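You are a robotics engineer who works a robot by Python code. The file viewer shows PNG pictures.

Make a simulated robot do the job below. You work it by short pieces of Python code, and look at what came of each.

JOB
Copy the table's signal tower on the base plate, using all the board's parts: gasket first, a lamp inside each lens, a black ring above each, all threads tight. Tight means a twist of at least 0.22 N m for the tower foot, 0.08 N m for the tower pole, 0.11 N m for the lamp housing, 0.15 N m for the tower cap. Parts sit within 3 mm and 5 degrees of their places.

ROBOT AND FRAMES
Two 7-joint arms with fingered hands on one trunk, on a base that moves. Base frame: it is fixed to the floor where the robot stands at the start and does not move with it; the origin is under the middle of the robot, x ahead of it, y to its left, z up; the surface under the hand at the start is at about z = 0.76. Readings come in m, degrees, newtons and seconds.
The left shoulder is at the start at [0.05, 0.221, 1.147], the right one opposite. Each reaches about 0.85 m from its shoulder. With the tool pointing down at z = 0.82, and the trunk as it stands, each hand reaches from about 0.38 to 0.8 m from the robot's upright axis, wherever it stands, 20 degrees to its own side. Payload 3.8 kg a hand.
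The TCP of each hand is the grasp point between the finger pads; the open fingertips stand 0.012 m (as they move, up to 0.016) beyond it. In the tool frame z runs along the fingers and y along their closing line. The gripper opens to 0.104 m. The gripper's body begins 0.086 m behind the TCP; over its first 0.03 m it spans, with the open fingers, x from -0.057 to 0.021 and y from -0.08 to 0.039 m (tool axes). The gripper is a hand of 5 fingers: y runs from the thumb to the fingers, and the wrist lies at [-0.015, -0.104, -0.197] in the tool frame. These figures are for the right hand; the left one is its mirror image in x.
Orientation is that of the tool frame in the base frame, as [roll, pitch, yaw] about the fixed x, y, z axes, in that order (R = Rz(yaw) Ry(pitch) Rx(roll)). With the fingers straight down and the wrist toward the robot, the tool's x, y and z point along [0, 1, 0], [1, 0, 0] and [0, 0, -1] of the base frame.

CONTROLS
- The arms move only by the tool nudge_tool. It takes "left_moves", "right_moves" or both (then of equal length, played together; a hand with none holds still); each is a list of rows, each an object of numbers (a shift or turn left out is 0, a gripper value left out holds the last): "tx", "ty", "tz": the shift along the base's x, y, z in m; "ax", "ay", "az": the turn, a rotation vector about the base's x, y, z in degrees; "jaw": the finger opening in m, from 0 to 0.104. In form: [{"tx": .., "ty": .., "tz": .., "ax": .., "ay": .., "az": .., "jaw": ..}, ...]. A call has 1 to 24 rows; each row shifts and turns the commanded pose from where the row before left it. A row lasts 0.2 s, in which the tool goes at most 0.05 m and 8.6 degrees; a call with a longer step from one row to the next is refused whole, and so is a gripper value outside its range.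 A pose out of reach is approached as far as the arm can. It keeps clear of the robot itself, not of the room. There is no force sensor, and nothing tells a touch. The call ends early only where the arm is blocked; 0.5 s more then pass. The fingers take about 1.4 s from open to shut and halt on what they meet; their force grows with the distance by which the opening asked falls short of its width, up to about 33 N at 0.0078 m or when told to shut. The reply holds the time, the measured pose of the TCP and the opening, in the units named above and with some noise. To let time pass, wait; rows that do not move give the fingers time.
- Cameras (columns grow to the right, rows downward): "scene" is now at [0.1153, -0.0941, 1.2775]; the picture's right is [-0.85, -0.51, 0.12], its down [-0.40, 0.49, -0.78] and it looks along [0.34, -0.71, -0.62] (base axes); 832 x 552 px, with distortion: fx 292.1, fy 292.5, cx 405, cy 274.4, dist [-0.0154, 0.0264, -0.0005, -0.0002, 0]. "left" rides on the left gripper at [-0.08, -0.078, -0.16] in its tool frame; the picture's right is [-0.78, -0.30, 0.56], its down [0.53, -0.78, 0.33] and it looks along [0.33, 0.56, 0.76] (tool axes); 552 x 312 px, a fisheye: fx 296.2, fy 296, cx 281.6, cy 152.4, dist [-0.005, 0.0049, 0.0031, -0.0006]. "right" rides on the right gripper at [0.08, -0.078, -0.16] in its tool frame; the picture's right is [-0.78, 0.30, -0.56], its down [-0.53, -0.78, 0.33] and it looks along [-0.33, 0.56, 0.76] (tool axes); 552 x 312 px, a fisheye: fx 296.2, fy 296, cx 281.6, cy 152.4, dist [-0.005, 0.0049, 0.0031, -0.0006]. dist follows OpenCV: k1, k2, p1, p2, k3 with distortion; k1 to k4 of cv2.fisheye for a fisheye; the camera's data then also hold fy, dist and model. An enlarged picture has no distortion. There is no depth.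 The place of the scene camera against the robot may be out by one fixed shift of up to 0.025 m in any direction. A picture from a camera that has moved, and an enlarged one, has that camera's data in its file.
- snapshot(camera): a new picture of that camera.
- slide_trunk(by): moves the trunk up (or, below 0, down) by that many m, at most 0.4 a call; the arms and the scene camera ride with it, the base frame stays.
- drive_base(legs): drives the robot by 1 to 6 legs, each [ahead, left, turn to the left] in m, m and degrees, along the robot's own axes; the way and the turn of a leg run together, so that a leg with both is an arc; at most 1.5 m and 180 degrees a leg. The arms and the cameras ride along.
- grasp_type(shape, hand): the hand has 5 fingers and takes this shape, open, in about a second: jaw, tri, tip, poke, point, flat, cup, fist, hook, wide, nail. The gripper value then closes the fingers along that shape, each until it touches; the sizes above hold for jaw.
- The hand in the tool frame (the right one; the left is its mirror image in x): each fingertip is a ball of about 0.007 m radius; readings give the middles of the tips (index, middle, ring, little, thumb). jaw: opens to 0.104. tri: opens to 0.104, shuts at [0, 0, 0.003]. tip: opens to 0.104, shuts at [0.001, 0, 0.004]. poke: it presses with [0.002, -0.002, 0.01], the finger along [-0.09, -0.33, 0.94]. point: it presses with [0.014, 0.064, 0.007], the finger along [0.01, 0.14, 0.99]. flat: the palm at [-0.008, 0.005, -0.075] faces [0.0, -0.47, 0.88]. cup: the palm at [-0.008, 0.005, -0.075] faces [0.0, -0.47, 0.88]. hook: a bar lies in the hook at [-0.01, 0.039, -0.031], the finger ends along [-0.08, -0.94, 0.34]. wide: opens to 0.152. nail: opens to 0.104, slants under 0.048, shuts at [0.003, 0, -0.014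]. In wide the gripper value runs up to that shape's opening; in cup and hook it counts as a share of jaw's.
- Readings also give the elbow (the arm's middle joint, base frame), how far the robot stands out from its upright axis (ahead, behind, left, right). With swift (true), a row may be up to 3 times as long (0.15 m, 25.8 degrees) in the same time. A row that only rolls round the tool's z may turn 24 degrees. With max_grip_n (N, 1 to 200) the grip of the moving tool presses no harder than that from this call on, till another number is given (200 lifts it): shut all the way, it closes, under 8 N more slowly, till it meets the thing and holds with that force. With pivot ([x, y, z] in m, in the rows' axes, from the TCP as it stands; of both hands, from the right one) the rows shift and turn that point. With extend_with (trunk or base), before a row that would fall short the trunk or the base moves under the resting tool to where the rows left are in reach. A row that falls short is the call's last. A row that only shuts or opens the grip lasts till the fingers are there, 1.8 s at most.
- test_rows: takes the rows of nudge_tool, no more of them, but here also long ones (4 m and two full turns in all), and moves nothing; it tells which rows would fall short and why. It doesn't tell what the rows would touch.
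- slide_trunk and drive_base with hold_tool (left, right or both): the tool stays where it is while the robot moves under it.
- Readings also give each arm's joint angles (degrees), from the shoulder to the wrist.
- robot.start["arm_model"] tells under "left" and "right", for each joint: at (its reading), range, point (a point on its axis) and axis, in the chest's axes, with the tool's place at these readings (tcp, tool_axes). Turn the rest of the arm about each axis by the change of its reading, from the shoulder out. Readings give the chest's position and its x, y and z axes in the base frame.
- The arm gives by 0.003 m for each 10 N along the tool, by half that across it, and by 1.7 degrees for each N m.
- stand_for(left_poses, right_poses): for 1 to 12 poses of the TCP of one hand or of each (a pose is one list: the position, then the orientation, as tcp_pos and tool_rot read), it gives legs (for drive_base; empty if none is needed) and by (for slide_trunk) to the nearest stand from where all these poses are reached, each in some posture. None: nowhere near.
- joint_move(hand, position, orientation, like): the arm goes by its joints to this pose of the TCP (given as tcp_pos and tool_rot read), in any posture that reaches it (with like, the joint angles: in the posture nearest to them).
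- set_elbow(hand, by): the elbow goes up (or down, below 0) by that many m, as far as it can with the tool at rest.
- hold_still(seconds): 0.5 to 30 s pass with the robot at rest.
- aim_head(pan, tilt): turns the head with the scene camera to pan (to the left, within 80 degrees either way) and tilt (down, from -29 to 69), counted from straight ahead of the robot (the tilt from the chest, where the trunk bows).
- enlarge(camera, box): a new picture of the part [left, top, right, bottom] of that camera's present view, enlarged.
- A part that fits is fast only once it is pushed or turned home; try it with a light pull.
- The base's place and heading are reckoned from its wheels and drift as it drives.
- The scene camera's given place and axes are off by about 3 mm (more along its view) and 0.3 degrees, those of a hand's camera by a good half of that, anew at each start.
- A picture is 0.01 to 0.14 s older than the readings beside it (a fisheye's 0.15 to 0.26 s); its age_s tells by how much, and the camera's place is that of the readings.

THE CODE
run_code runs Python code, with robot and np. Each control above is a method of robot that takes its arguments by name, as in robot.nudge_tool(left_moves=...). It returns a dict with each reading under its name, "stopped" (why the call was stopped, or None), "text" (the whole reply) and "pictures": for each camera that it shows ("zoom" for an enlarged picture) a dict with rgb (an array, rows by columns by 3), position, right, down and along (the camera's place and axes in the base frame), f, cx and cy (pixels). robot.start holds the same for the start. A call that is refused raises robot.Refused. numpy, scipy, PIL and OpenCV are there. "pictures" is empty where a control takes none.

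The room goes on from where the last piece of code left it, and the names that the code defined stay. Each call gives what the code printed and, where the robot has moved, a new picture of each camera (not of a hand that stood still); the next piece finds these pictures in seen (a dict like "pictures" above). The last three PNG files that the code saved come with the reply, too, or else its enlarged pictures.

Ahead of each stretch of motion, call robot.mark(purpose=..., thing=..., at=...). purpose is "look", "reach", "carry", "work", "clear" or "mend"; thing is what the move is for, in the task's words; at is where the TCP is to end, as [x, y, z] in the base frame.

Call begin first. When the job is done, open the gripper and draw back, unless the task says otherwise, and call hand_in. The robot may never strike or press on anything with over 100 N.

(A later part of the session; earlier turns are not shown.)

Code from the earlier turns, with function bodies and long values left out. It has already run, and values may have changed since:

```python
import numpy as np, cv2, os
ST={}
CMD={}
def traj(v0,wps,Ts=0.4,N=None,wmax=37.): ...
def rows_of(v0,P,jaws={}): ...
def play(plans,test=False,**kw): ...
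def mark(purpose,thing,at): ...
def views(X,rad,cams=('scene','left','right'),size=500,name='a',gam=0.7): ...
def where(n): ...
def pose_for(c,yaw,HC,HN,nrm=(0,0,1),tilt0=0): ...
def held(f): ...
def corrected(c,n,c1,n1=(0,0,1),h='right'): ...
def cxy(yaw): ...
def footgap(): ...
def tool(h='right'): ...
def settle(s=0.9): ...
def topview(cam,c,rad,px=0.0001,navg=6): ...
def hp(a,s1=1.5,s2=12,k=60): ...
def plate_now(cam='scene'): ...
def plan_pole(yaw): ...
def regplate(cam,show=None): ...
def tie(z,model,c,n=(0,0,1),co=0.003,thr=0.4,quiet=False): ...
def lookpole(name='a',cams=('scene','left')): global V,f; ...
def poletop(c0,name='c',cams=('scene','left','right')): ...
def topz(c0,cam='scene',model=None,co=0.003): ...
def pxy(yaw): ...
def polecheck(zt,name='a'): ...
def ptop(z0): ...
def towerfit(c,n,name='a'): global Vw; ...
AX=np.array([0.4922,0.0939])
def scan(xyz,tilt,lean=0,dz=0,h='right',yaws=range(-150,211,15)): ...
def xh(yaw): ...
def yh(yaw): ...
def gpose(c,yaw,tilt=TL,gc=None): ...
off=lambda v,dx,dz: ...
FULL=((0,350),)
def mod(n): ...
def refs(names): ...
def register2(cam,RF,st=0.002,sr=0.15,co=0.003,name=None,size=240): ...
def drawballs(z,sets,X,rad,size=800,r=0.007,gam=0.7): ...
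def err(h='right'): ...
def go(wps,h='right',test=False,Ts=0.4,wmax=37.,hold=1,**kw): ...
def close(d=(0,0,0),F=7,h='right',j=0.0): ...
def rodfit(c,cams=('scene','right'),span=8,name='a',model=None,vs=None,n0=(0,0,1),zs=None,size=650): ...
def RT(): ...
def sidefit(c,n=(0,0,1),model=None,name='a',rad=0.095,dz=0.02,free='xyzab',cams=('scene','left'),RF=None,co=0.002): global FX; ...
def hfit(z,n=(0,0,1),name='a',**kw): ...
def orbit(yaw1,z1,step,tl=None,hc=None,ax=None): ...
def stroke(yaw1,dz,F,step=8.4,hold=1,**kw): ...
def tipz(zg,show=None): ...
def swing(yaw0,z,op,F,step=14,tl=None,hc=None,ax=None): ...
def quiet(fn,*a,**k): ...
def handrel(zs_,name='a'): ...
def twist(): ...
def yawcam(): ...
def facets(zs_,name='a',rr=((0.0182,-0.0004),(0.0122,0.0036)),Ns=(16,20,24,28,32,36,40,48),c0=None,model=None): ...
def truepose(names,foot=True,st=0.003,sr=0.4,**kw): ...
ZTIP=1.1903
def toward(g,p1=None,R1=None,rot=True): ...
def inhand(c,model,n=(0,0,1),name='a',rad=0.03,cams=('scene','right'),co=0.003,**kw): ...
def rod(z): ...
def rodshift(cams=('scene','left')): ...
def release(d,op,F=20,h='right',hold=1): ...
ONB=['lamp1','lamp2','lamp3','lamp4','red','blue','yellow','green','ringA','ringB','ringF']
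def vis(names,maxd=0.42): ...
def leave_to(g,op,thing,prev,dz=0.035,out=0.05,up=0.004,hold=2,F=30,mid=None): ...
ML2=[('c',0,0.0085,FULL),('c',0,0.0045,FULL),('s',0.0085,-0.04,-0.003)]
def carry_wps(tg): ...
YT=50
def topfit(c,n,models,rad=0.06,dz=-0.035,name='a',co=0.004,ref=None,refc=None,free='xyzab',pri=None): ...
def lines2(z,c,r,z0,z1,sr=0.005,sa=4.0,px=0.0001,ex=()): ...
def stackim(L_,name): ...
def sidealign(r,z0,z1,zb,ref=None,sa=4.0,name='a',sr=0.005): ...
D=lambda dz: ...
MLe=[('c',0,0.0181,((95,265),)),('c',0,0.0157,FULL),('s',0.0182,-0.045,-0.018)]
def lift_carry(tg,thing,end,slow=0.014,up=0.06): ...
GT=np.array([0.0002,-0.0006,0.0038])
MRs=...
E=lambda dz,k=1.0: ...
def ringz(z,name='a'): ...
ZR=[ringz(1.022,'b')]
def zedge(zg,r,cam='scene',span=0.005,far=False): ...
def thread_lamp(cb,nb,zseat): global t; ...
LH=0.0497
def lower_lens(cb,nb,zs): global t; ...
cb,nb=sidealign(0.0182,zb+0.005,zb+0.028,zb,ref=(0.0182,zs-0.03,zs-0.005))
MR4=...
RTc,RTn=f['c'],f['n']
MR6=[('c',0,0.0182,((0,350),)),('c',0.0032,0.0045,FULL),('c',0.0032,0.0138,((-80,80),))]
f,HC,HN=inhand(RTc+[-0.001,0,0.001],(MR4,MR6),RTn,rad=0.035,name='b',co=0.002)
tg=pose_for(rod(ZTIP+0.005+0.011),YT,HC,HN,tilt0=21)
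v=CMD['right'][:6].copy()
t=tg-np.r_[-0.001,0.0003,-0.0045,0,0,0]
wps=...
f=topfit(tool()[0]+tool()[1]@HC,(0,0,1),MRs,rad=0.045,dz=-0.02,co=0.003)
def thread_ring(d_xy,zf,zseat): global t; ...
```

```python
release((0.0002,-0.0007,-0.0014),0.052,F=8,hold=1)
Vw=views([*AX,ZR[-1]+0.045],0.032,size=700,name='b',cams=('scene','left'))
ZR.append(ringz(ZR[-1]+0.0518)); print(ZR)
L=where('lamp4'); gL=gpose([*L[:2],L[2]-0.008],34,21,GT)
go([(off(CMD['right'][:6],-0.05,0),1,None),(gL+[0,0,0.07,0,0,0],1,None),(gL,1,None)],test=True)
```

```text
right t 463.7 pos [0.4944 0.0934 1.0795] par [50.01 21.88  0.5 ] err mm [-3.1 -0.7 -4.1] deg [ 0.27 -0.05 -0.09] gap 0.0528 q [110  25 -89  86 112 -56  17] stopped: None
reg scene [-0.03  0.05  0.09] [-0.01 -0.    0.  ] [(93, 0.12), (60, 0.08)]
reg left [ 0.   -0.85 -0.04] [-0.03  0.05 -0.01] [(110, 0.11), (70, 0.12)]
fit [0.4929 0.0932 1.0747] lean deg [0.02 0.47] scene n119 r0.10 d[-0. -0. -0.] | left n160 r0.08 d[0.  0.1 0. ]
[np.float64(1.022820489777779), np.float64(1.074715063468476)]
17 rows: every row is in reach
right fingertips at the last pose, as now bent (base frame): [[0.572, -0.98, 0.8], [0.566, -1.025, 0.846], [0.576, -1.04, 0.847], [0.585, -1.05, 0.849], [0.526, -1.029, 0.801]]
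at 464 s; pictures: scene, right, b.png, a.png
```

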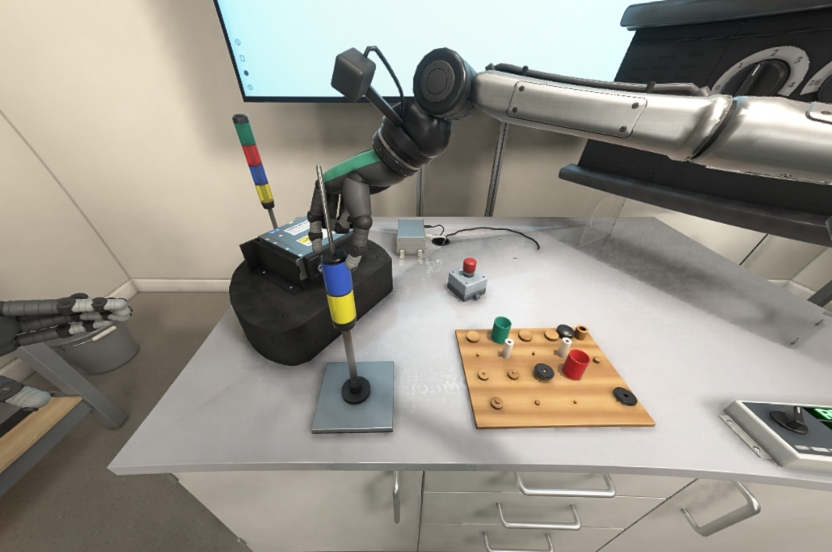

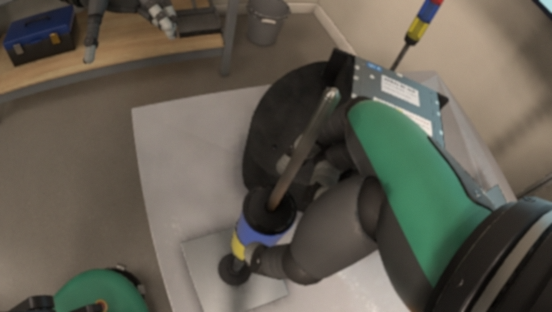

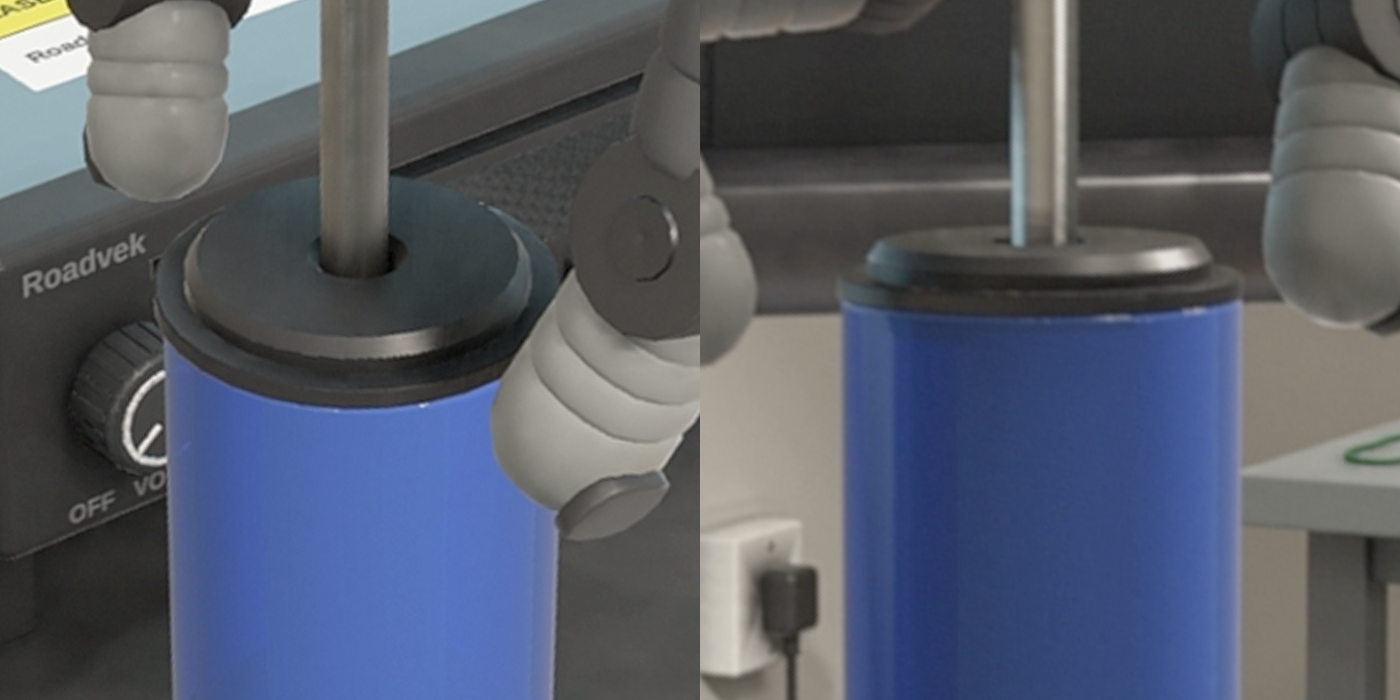

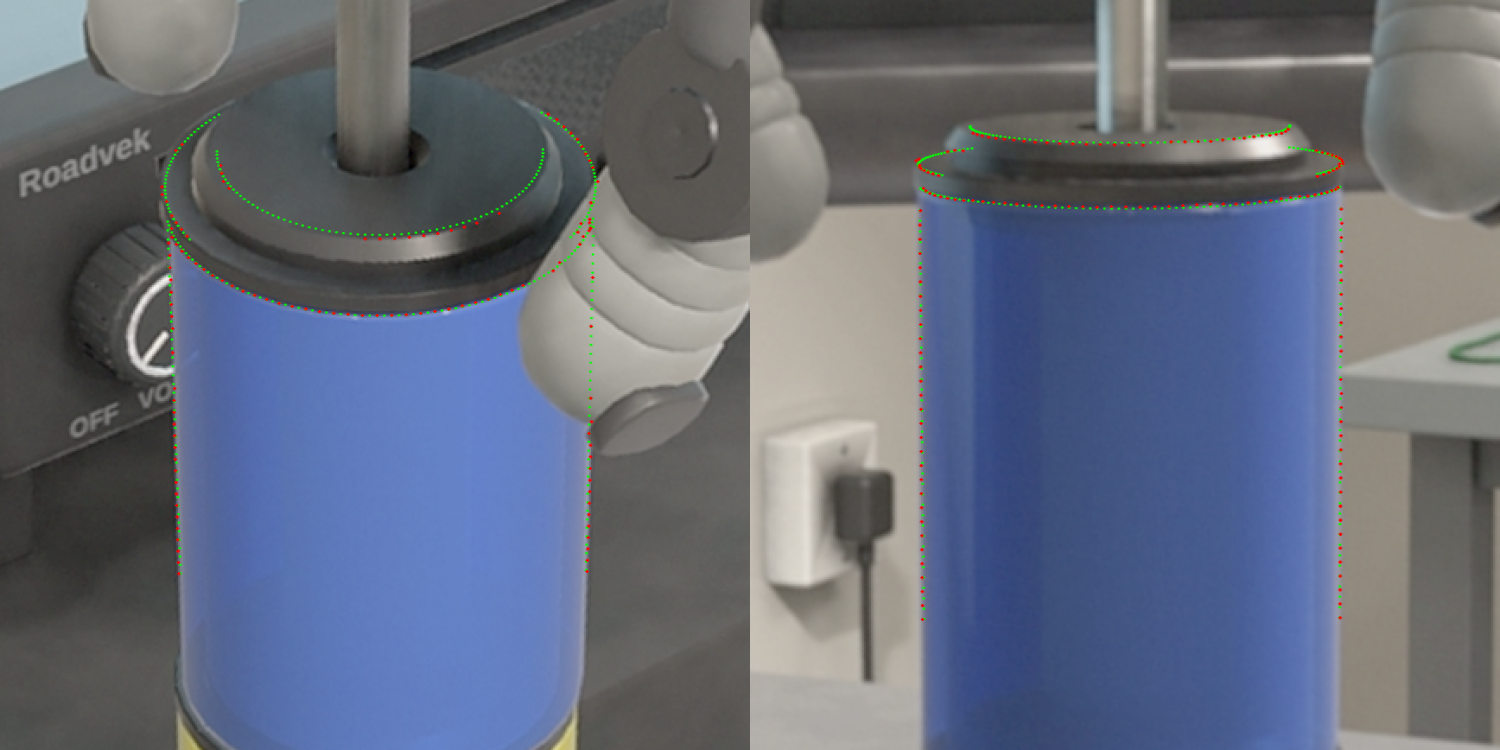

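```python
gL=gpose([*L[:2],L[2]-0.008],45,21,GT)
P,J=traj(CMD['right'],[(off(CMD['right'][:6],-0.05,0),1,None),(gL+[0,0,0.07,0,0,0],1,None),(gL+[0.005,-0.005,-0.005,3,1,0],1,None)])
txt=robot.test_rows(right_moves=rows_of(CMD['right'],P))['text']; print(txt)
if txt.startswith('every'):
    def leave_to(g,op,thing,prev,dz=0.035,out=0.05,up=0.004,hold=2,F=30):
        v=CMD['right'][:6].copy(); e=np.r_[-0.0025,0,-0.005,0,0,0]; t=g-e; w0=off(v,-out,up)
        P,J=traj(v,[(w0,0.5,None),(np.r_[w0[0]*0.7+t[0]*0.3,w0[1]*0.7+t[1]*0.3,w0[2]*0.75+(t[2]+0.07)*0.25,w0[3:]*0.75+t[3:]*0.25],1,None),(t+[0,0.004,dz+0.035,0,0,0],1,op),(t+[0,0,dz,0,0,0],0.4,None)])
        P=np.vstack([P]+[P[-1]]*hold); mark('reach',thing,g); return play({'right':(P,J)},max_grip_n=F)
    leave_to(gL,0.028,'lamp','black ring',up=0.004)
    nm=vis(ONB); print(nm); a=truepose(nm,foot=False); print('to go',(gL[:3]-a[0])*1e3)
    Vw=views(L+[0,0,0.01],0.07,cams=('scene','right'),size=800)
```

```text
every row is in reach
right fingertips at the last pose, as now bent (base frame): [[0.571, -0.978, 0.794], [0.577, -1.024, 0.84], [0.591, -1.036, 0.841], [0.601, -1.043, 0.843], [0.538, -1.037, 0.796]]
right t 467.6 pos [ 0.5821 -0.3359  0.8452] par [44.89 20.84  0.17] err mm [-2.6 -1.2 -3.7] deg [-0.22 -0.   -0.05] gap 0.0281 q [ 81  51 -82  50 128 -70 -52] stopped: None
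['lamp2', 'lamp4', 'red', 'green', 'ringB']
reg right [-1.85  0.04 -0.33] [ 0.09 -0.08  0.05] [(77, 0.1), (58, 0.1), (112, 0.03), (112, 0.02), (46, 0.05)]
true [ 0.5802 -0.3359  0.8449] -CMD mm [-4.4  -1.13 -4.05] deg [-0.137 -0.084 -0.003]
to go [  1.9007   1.1317 -35.9487]
at 468 s; pictures: scene, right, a.png
```

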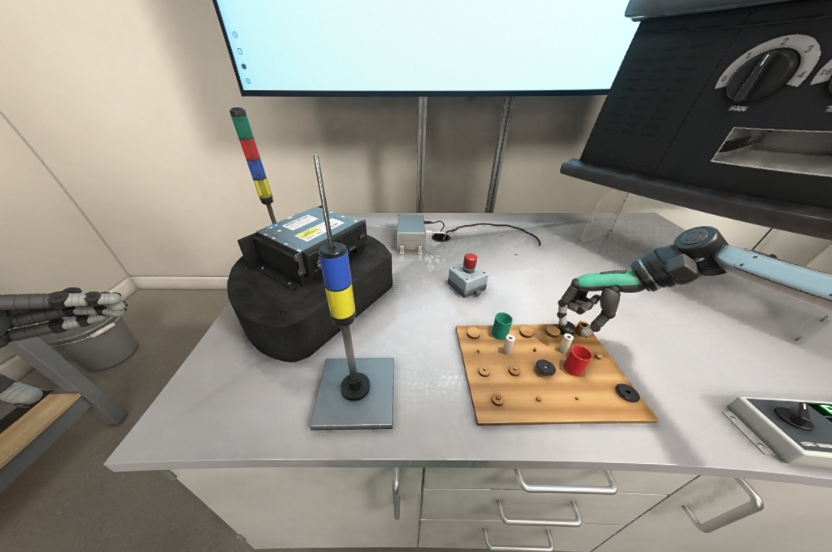

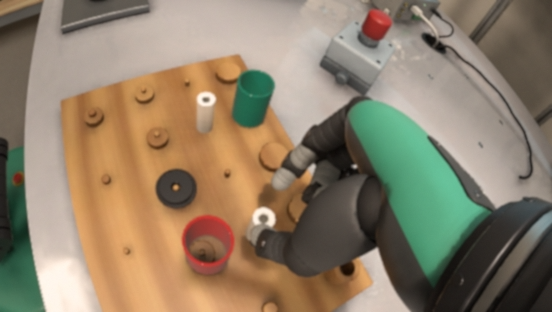

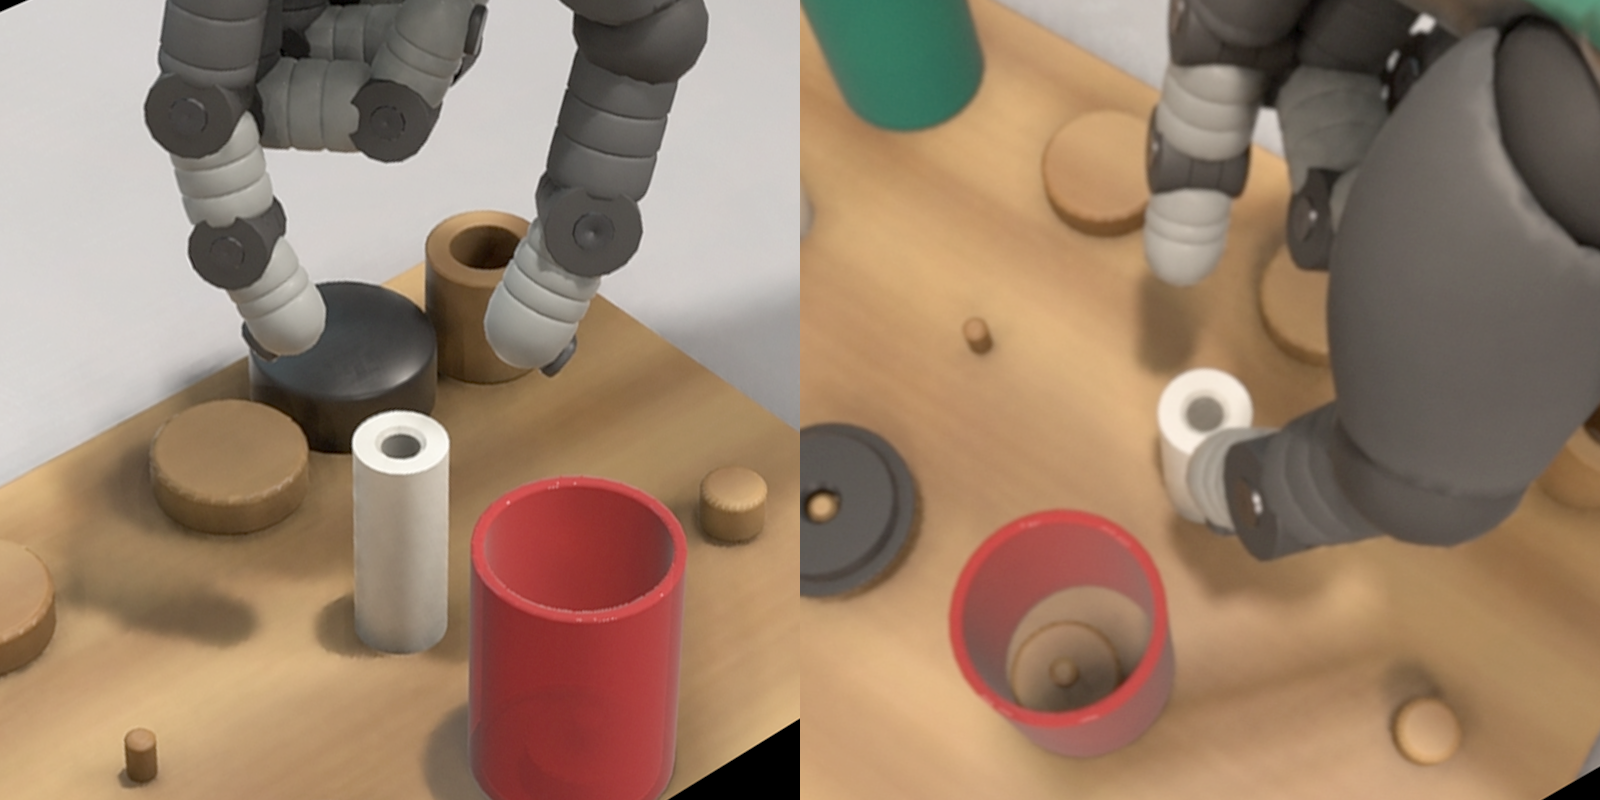

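```python
def take_lamp(name):
    global t,HC,HN
    t=toward(gL,*a); go([(t,0.25,None)],hold=0); close(F=4)
    f,HC,HN=inhand(L+[0,0,0.001],ML2,rad=0.045,name='c')
    ok=0.008<ST['right_finger_gap']<0.016 and np.linalg.norm(HC-[0.004,-0.0005,-0.0055])<0.004
    HN=np.array([0.5*HN[0]+0.179,0.3*HN[1],-0.934]); HN/=np.linalg.norm(HN); return ok
def lift_carry(tg,thing,end,slow=0.014,up=0.06):
    v=CMD['right'][:6].copy(); e=np.r_[-0.0025,-0.0003,-0.0052,0,0,0]; tg=tg-e
    w0=v+[0,0,slow,0,0,0]; w1=v+[0,0,up,0,0,0]; w1[4:]=tg[4:]; w2=np.r_[tg[0],tg[1]-0.08,tg[2]+0.01,tg[3]-0.12*(tg[3]-v[3]),tg[4:]]
    mark('carry',thing,end); return go([(w0,0.15,None),(w1,0.6,None),(w1+[0,0.02,0.04,0.08*(tg[3]-v[3]),0,0],0.9,None),(w2,1,None),(tg+[0,0,0.006,0,0,0],0.6,None),(tg,0.15,None)],hold=2,Ts=0.45)
def lamp_over(name):
    global cb,nb
    tg=pose_for(rod(ZTIP+0.0432+0.012),YT,HC,HN,tilt0=21)
    lift_carry(tg,'lamp',[*AX,ZR[-1]+0.04]); ONB.remove(name)
    p,R=tool(); zb=zedge((p+R@HC)[2]-0.0432,0.0085); print('bottom',zb)
    cb,nb=sidealign(0.0085,zb+0.002,zb+0.04,zb); views([*AX,1.215],0.045,size=650,name='b')
if take_lamp('lamp4'): lamp_over('lamp4')
```

```text
right t 469.5 pos [ 0.5842 -0.3335  0.8086] par [45.1  21.23 -0.21] err mm [-2.3  0.1 -4.4] deg [ 0.2  -0.03  0.03] gap 0.0281 q [ 77  47 -81  43 129 -69 -56] stopped: None
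right t 470.8 pos [ 0.5844 -0.3333  0.8089] par [45.12 21.24 -0.23] err mm [-2.2  0.3 -4.1] deg [ 0.23 -0.04  0.03] gap 0.0107 q [ 77  47 -81  43 129 -69 -56] stopped: None
[[ 0.0015  0.0121  0.0044]
 [-0.0087 -0.005  -0.0501]
 [ 0.0001 -0.0151  0.0036]] [0.8054 0.8525 0.8055]
fit [ 0.581  -0.3317  0.8141] lean deg [-1.02  1.01] scene n97 r0.11 d[-0.1 -0.1 -0. ] | right n106 r0.06 d[1.  0.9 0.4]
in hand [ 5.21  0.17 -3.92] [ 0.3856  0.0037 -0.9227]
right t 476.4 pos [0.4969 0.0905 1.2411] par [50.17 21.53 -0.12] err mm [-1.2 -1.4 -4. ] deg [-0.07 -0.17  0.15] gap 0.011 q [124  16 -81  67 122 -74  14] stopped: None
bottom 1.2029086331795191
scene off mm 2.59 lean -3.25 ref 0.05 score 1.52 0.94
left off mm 0.74 lean -1.6 ref 0.35 score 1.3 1.22
offset mm [ 0.42 -2.58] lean deg [0.13 3.42]
at 476 s; pictures: scene, right, c.png, a.png, b.png
```

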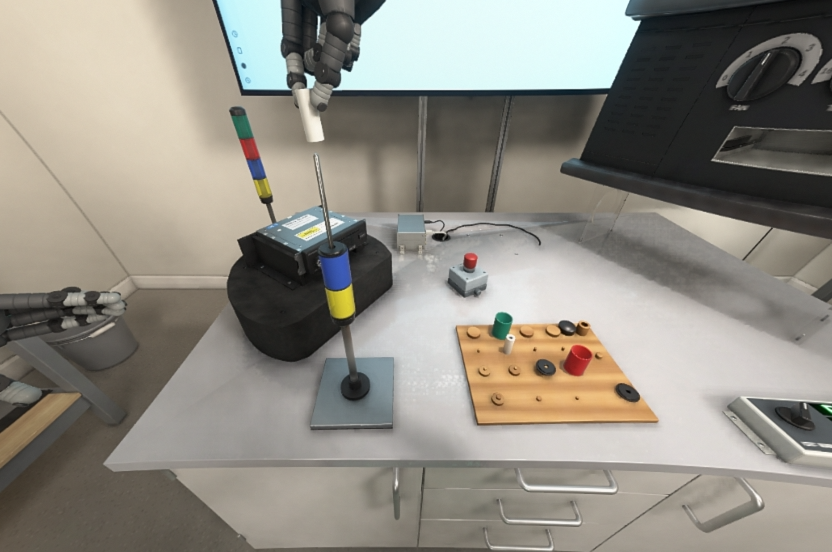

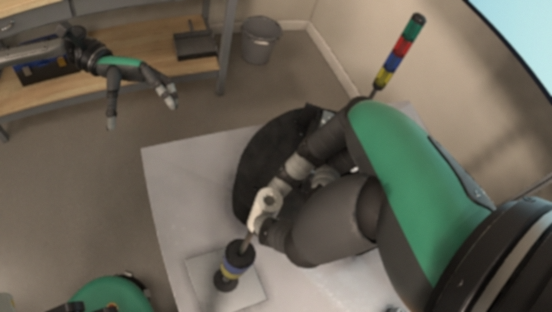

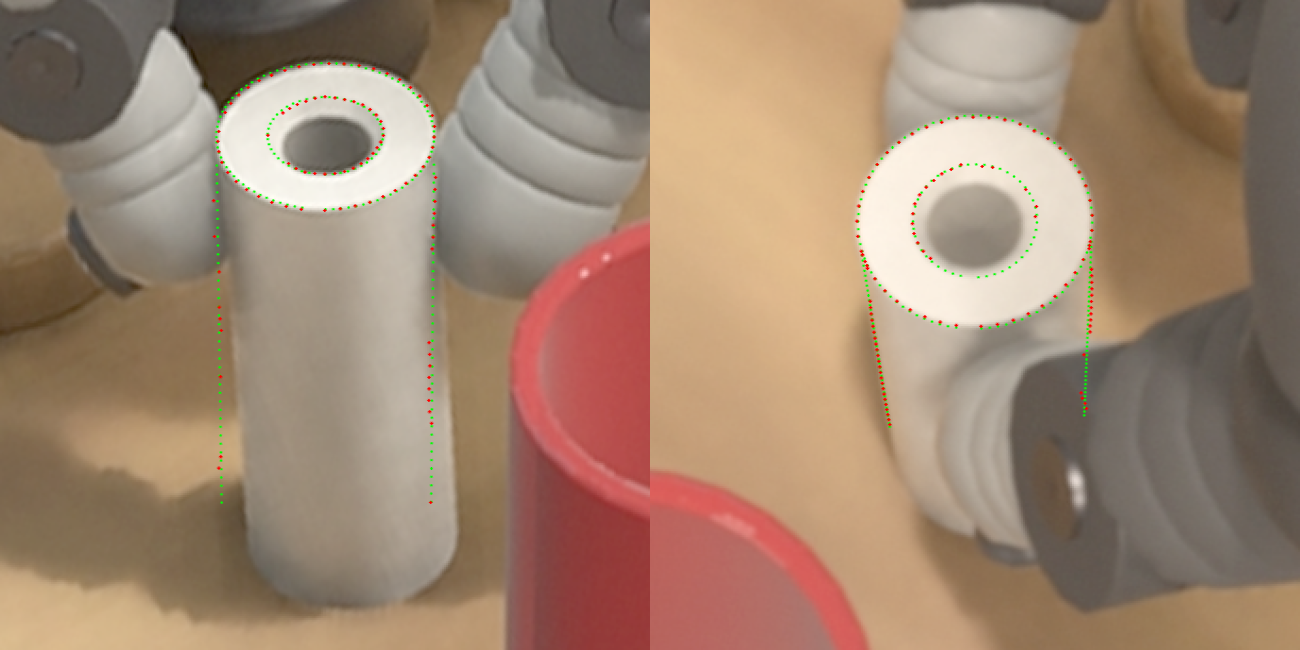

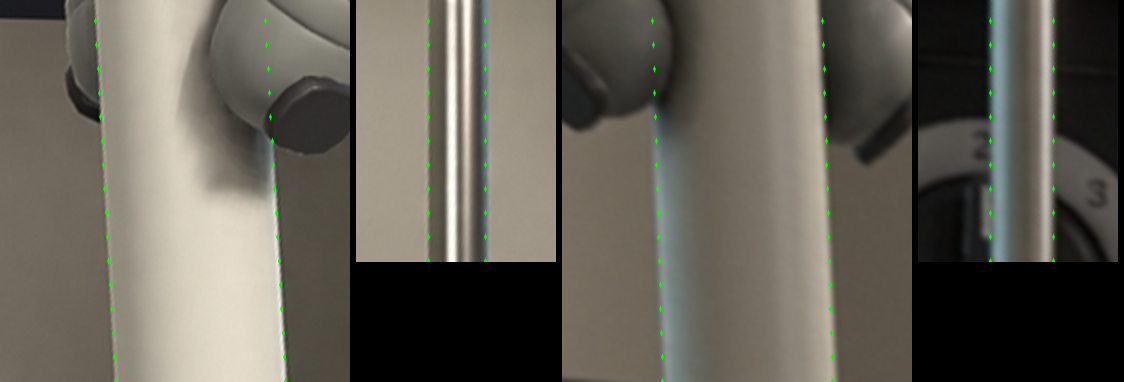

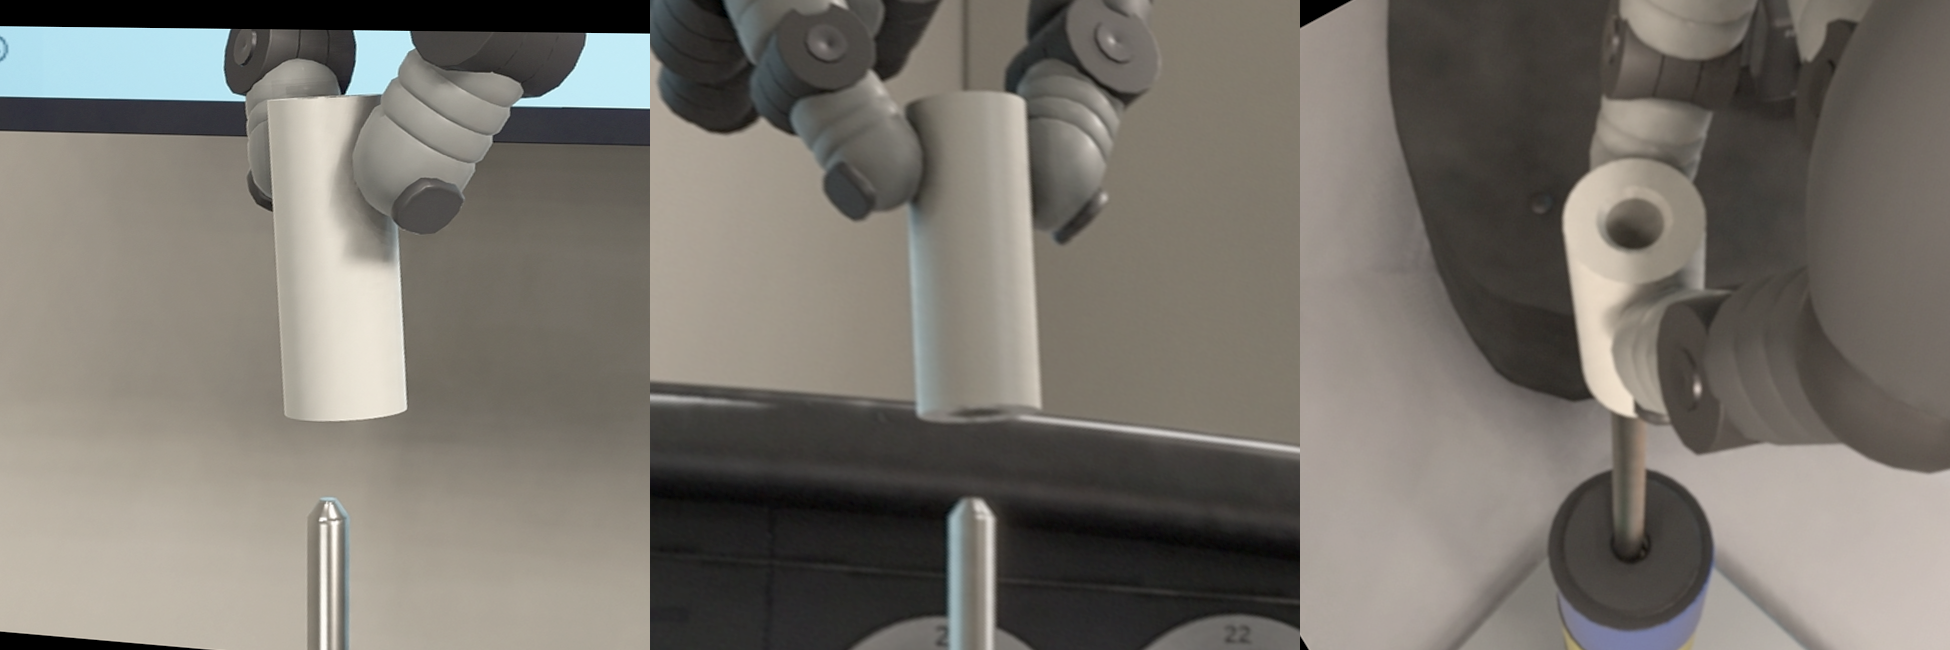

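```python
zb=cb[2]; t=corrected(cb,nb,rod(zb))
go([(D(-0.007),0.08,None)],hold=2)
zb=zedge(zb-0.007,0.0085,span=0.003); cb,nb=sidealign(0.0085,zb+0.002,zb+0.04,zb)
if np.linalg.norm(cb-rod(zb))<0.0022 and np.hypot(*nb[:2])<0.035:
    thread_lamp(cb,nb*[0.7,0.7,1],ZR[-1]+0.0032-0.0008)
    rodshift(); Vw=views([*AX,ZR[-1]+0.024],0.04,size=650,name='b',cams=('scene','left'))
```

```text
right t 478.1 pos [0.4969 0.0911 1.2338] par [51.2  23.65 -2.94] err mm [-0.7 -1.1 -4.2] deg [-0.13 -0.05  0.08] gap 0.011 q [122  20 -80  71 122 -70  15] stopped: None
scene off mm -0.17 lean 0.05 ref 0.05 score 1.54 0.93
left off mm 0.96 lean -0.7 ref 0.15 score 1.38 1.23
offset mm [-1.01 -0.12] lean deg [0.7  0.15]
right t 482.0 pos [0.4966 0.0914 1.1157] par [51.37 23.55 -3.64] err mm [-2.  -1.2 -5.2] deg [ 0.19 -0.03 -0.02] gap 0.0109 q [113  26 -86  86 115 -57  16] stopped: None
rod top aside mm {'scene': 0.08, 'left': 0.5}
at 482 s; pictures: scene, right, a.png, b.png
```

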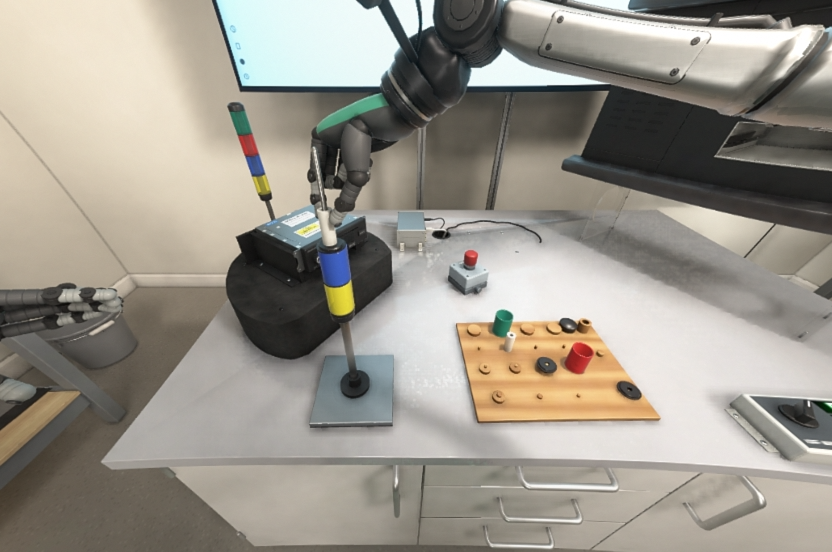

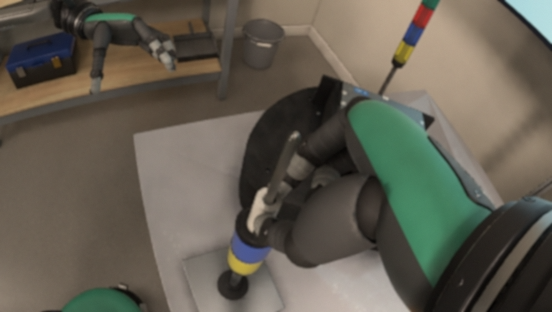

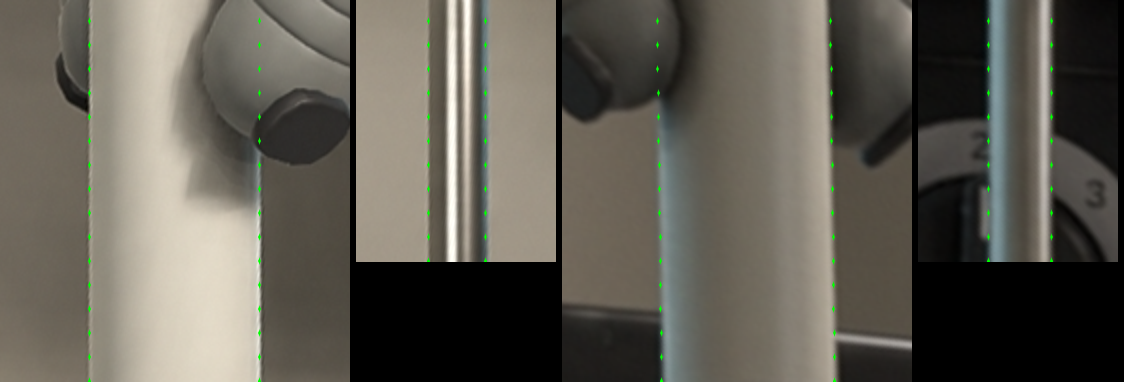

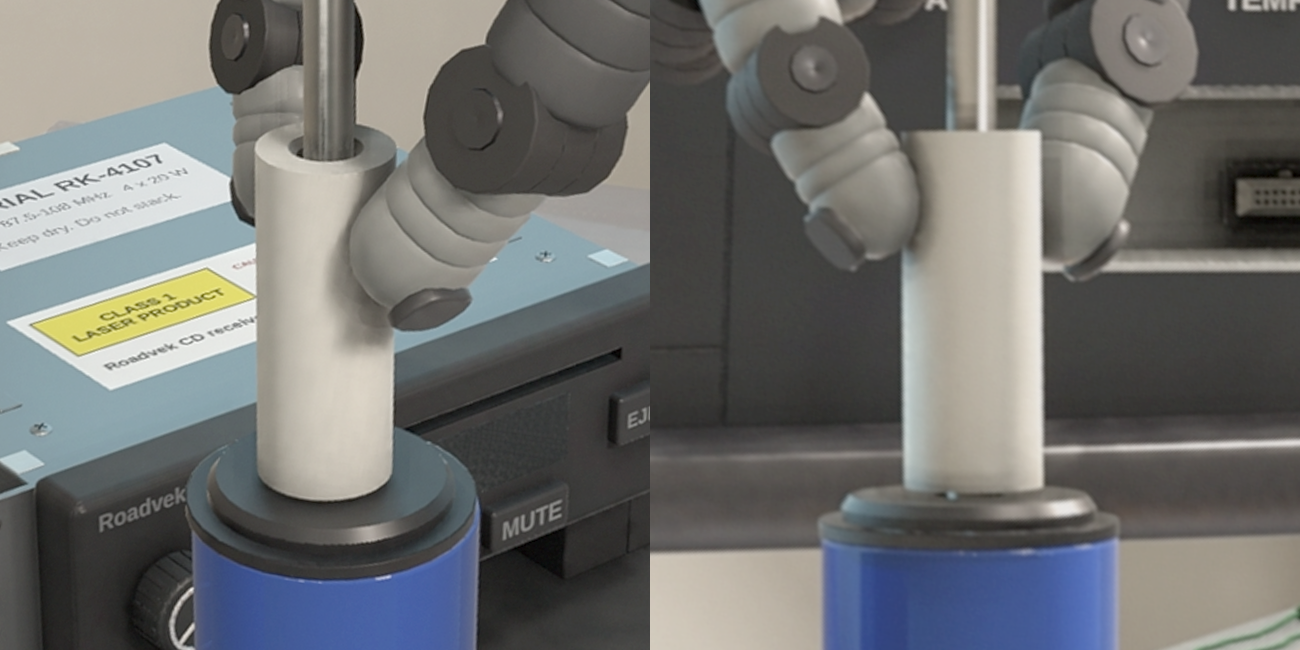

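```python
release((0,0,0),0.032,F=8,hold=0)
Vw=views([*AX,ZR[-1]+0.024],0.04,size=650,name='b',cams=('scene','left'))
L=where('red'); gL=gpose([*L[:2],L[2]-0.009],38,21,GT)
leave_to(gL,0.05,'red lens','lamp')
nm=vis(ONB); print(nm); a=truepose(nm,foot=False); print('to go',(gL[:3]-a[0])*1e3)
Vw=views(L+[0,0,0.01],0.07,cams=('scene','right'),size=800)
```

```text
right t 483.5 pos [0.4965 0.0914 1.1159] par [51.38 23.55 -3.62] err mm [-2.1 -1.1 -5. ] deg [ 0.18 -0.03 -0.  ] gap 0.0305 q [113  26 -86  86 115 -57  16] stopped: None
right t 487.7 pos [ 0.536  -0.3384  0.8493] par [38.27 20.93 -0.41] err mm [-2.9 -2.  -4.7] deg [ 0.18 -0.34  0.12] gap 0.0492 q [ 82  68 -87  74 128 -58 -41] stopped: None
['lamp2', 'red', 'green', 'ringB']
reg right [-1.28 -0.51  0.09] [ 0.08 -0.04  0.03] [(77, 0.16), (97, 0.06), (112, 0.02), (46, 0.04)]
true [ 0.5347 -0.3389  0.8494] -CMD mm [-4.14 -2.53 -4.65] deg [ 0.253 -0.386  0.147]
to go [  1.6357   2.5253 -35.3466]
at 488 s; pictures: scene, right, b.png, a.png
```

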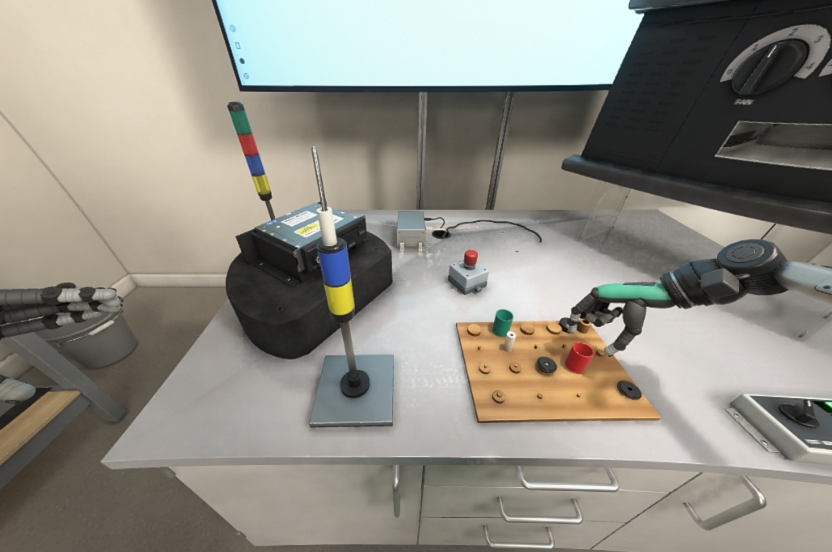

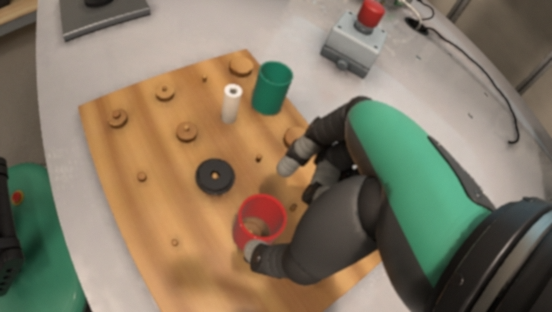

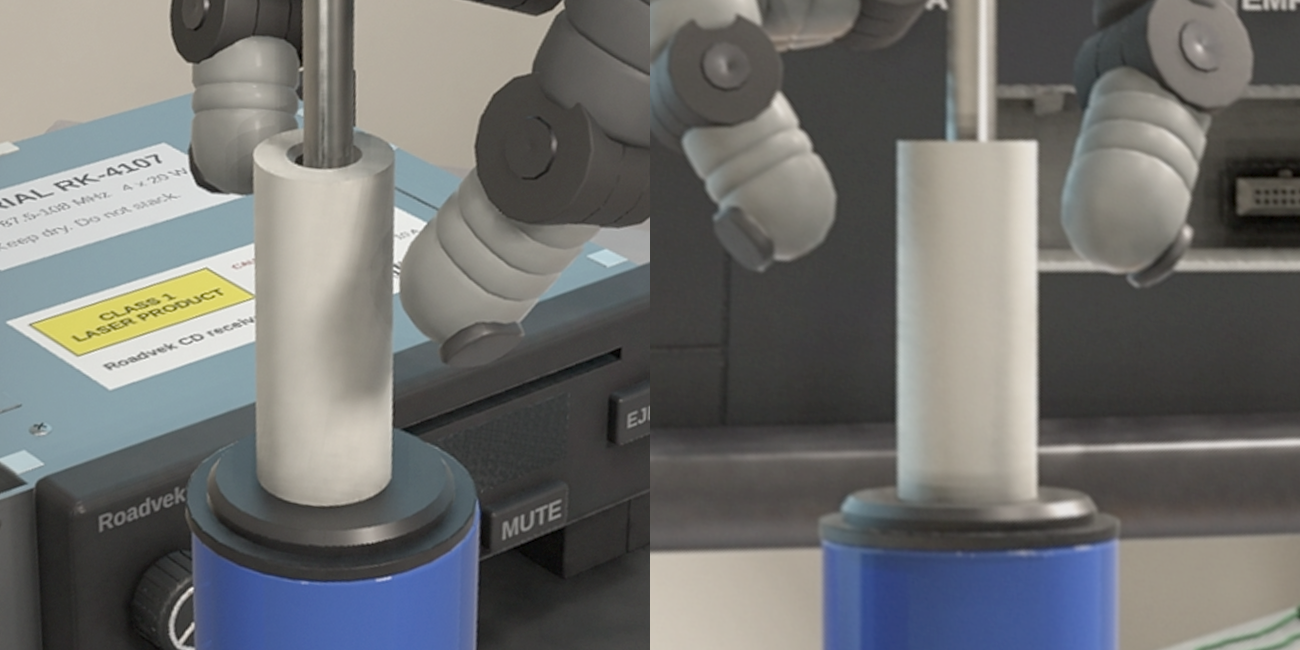

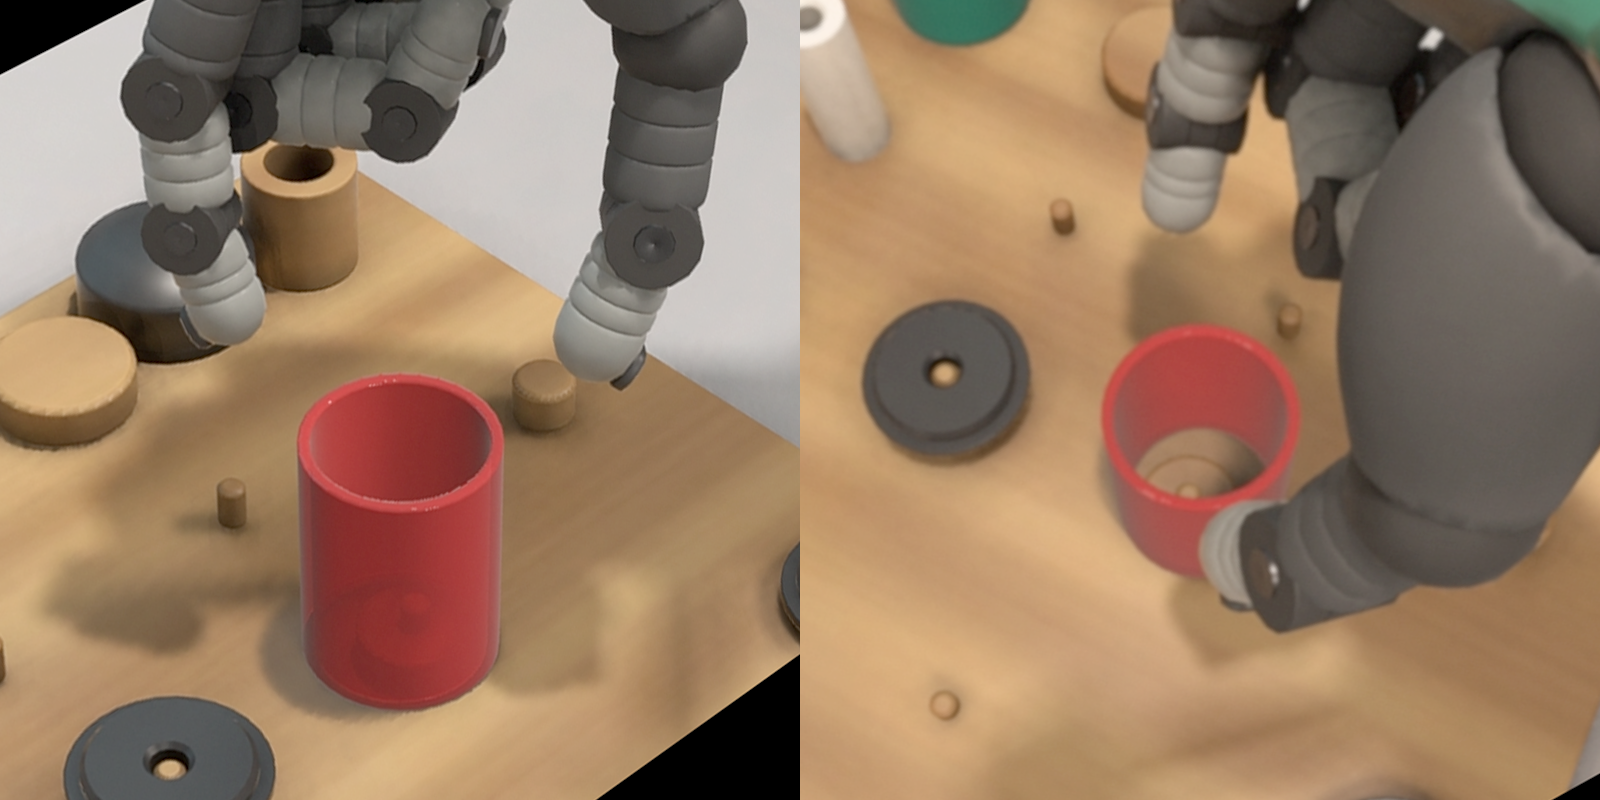

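```python
def take_lens(name,k=0.7):
    global t,HC,HN
    t=toward(gL,*a); v=CMD['right'][:6]; t[:2]=v[:2]+k*(t[:2]-v[:2]); go([(t,0.25,None)],hold=0); close(F=4)
    f,HC,HN=inhand(L+[0,0,0.002],MLe,rad=0.05,name='c')
    return 0.027<ST['right_finger_gap']<0.036 and np.linalg.norm(HC-[0.005,-0.0007,-0.0065])<0.004 and abs(HN[1])<0.06
def lens_over(name):
    global cb,nb
    tg=pose_for(rod(ZTIP+LH+0.012),YT,HC,HN,tilt0=21)
    lift_carry(tg,name+' lens',[*AX,ZR[-1]+0.042],slow=0.016); ONB.remove(name)
    p,R=tool(); zb=zedge((p+R@HC)[2]-LH,0.0182); print('bottom',zb); cb,nb=sidealign(0.0182,zb+0.002,zb+0.03,zb,sr=0.007)
    views([*AX,1.22],0.05,size=650,name='b')
if take_lens('red'): lens_over('red')
```

```text
right t 489.3 pos [ 0.5387 -0.3362  0.8138] par [37.94 20.89 -0.09] err mm [-1.3 -1.6 -5. ] deg [ 0.14 -0.41  0.01] gap 0.0492 q [ 78  65 -86  71 129 -56 -44] stopped: None
right t 490.8 pos [ 0.5389 -0.3361  0.8137] par [37.92 20.88 -0.08] err mm [-1.1 -1.5 -5. ] deg [ 0.13 -0.4  -0.  ] gap 0.0321 q [ 78  65 -86  71 129 -56 -44] stopped: None
[[-0.0005  0.0209  0.0034]
 [-0.0081 -0.0026 -0.0509]
 [ 0.     -0.0258  0.0029]] [0.8104 0.8584 0.811 ]
fit [ 0.5335 -0.3354  0.8217] lean deg [-0.28 -0.69] scene n158 r0.10 d[-0.2  0.1 -0.1] | right n137 r0.05 d[ 2.  -0.9  1.2]
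in hand [ 5.09 -2.77 -7.86] [ 0.3505 -0.01   -0.9365]
right t 496.6 pos [0.4979 0.0937 1.2443] par [49.85 20.45  0.48] err mm [-1.  -1.2 -3.7] deg [ 0.05 -0.13 -0.2 ] gap 0.0321 q [124  14 -78  64 119 -77  15] stopped: None
bottom 1.2019419178492494
scene off mm 1.82 lean -0.25 ref 0.15 score 1.81 0.89
left off mm -2.47 lean -0.1 ref 0.15 score 1.06 1.24
offset mm [ 3.21 -0.96] lean deg [-0.01  0.26]
at 497 s; pictures: scene, right, c.png, a.png, b.png
```

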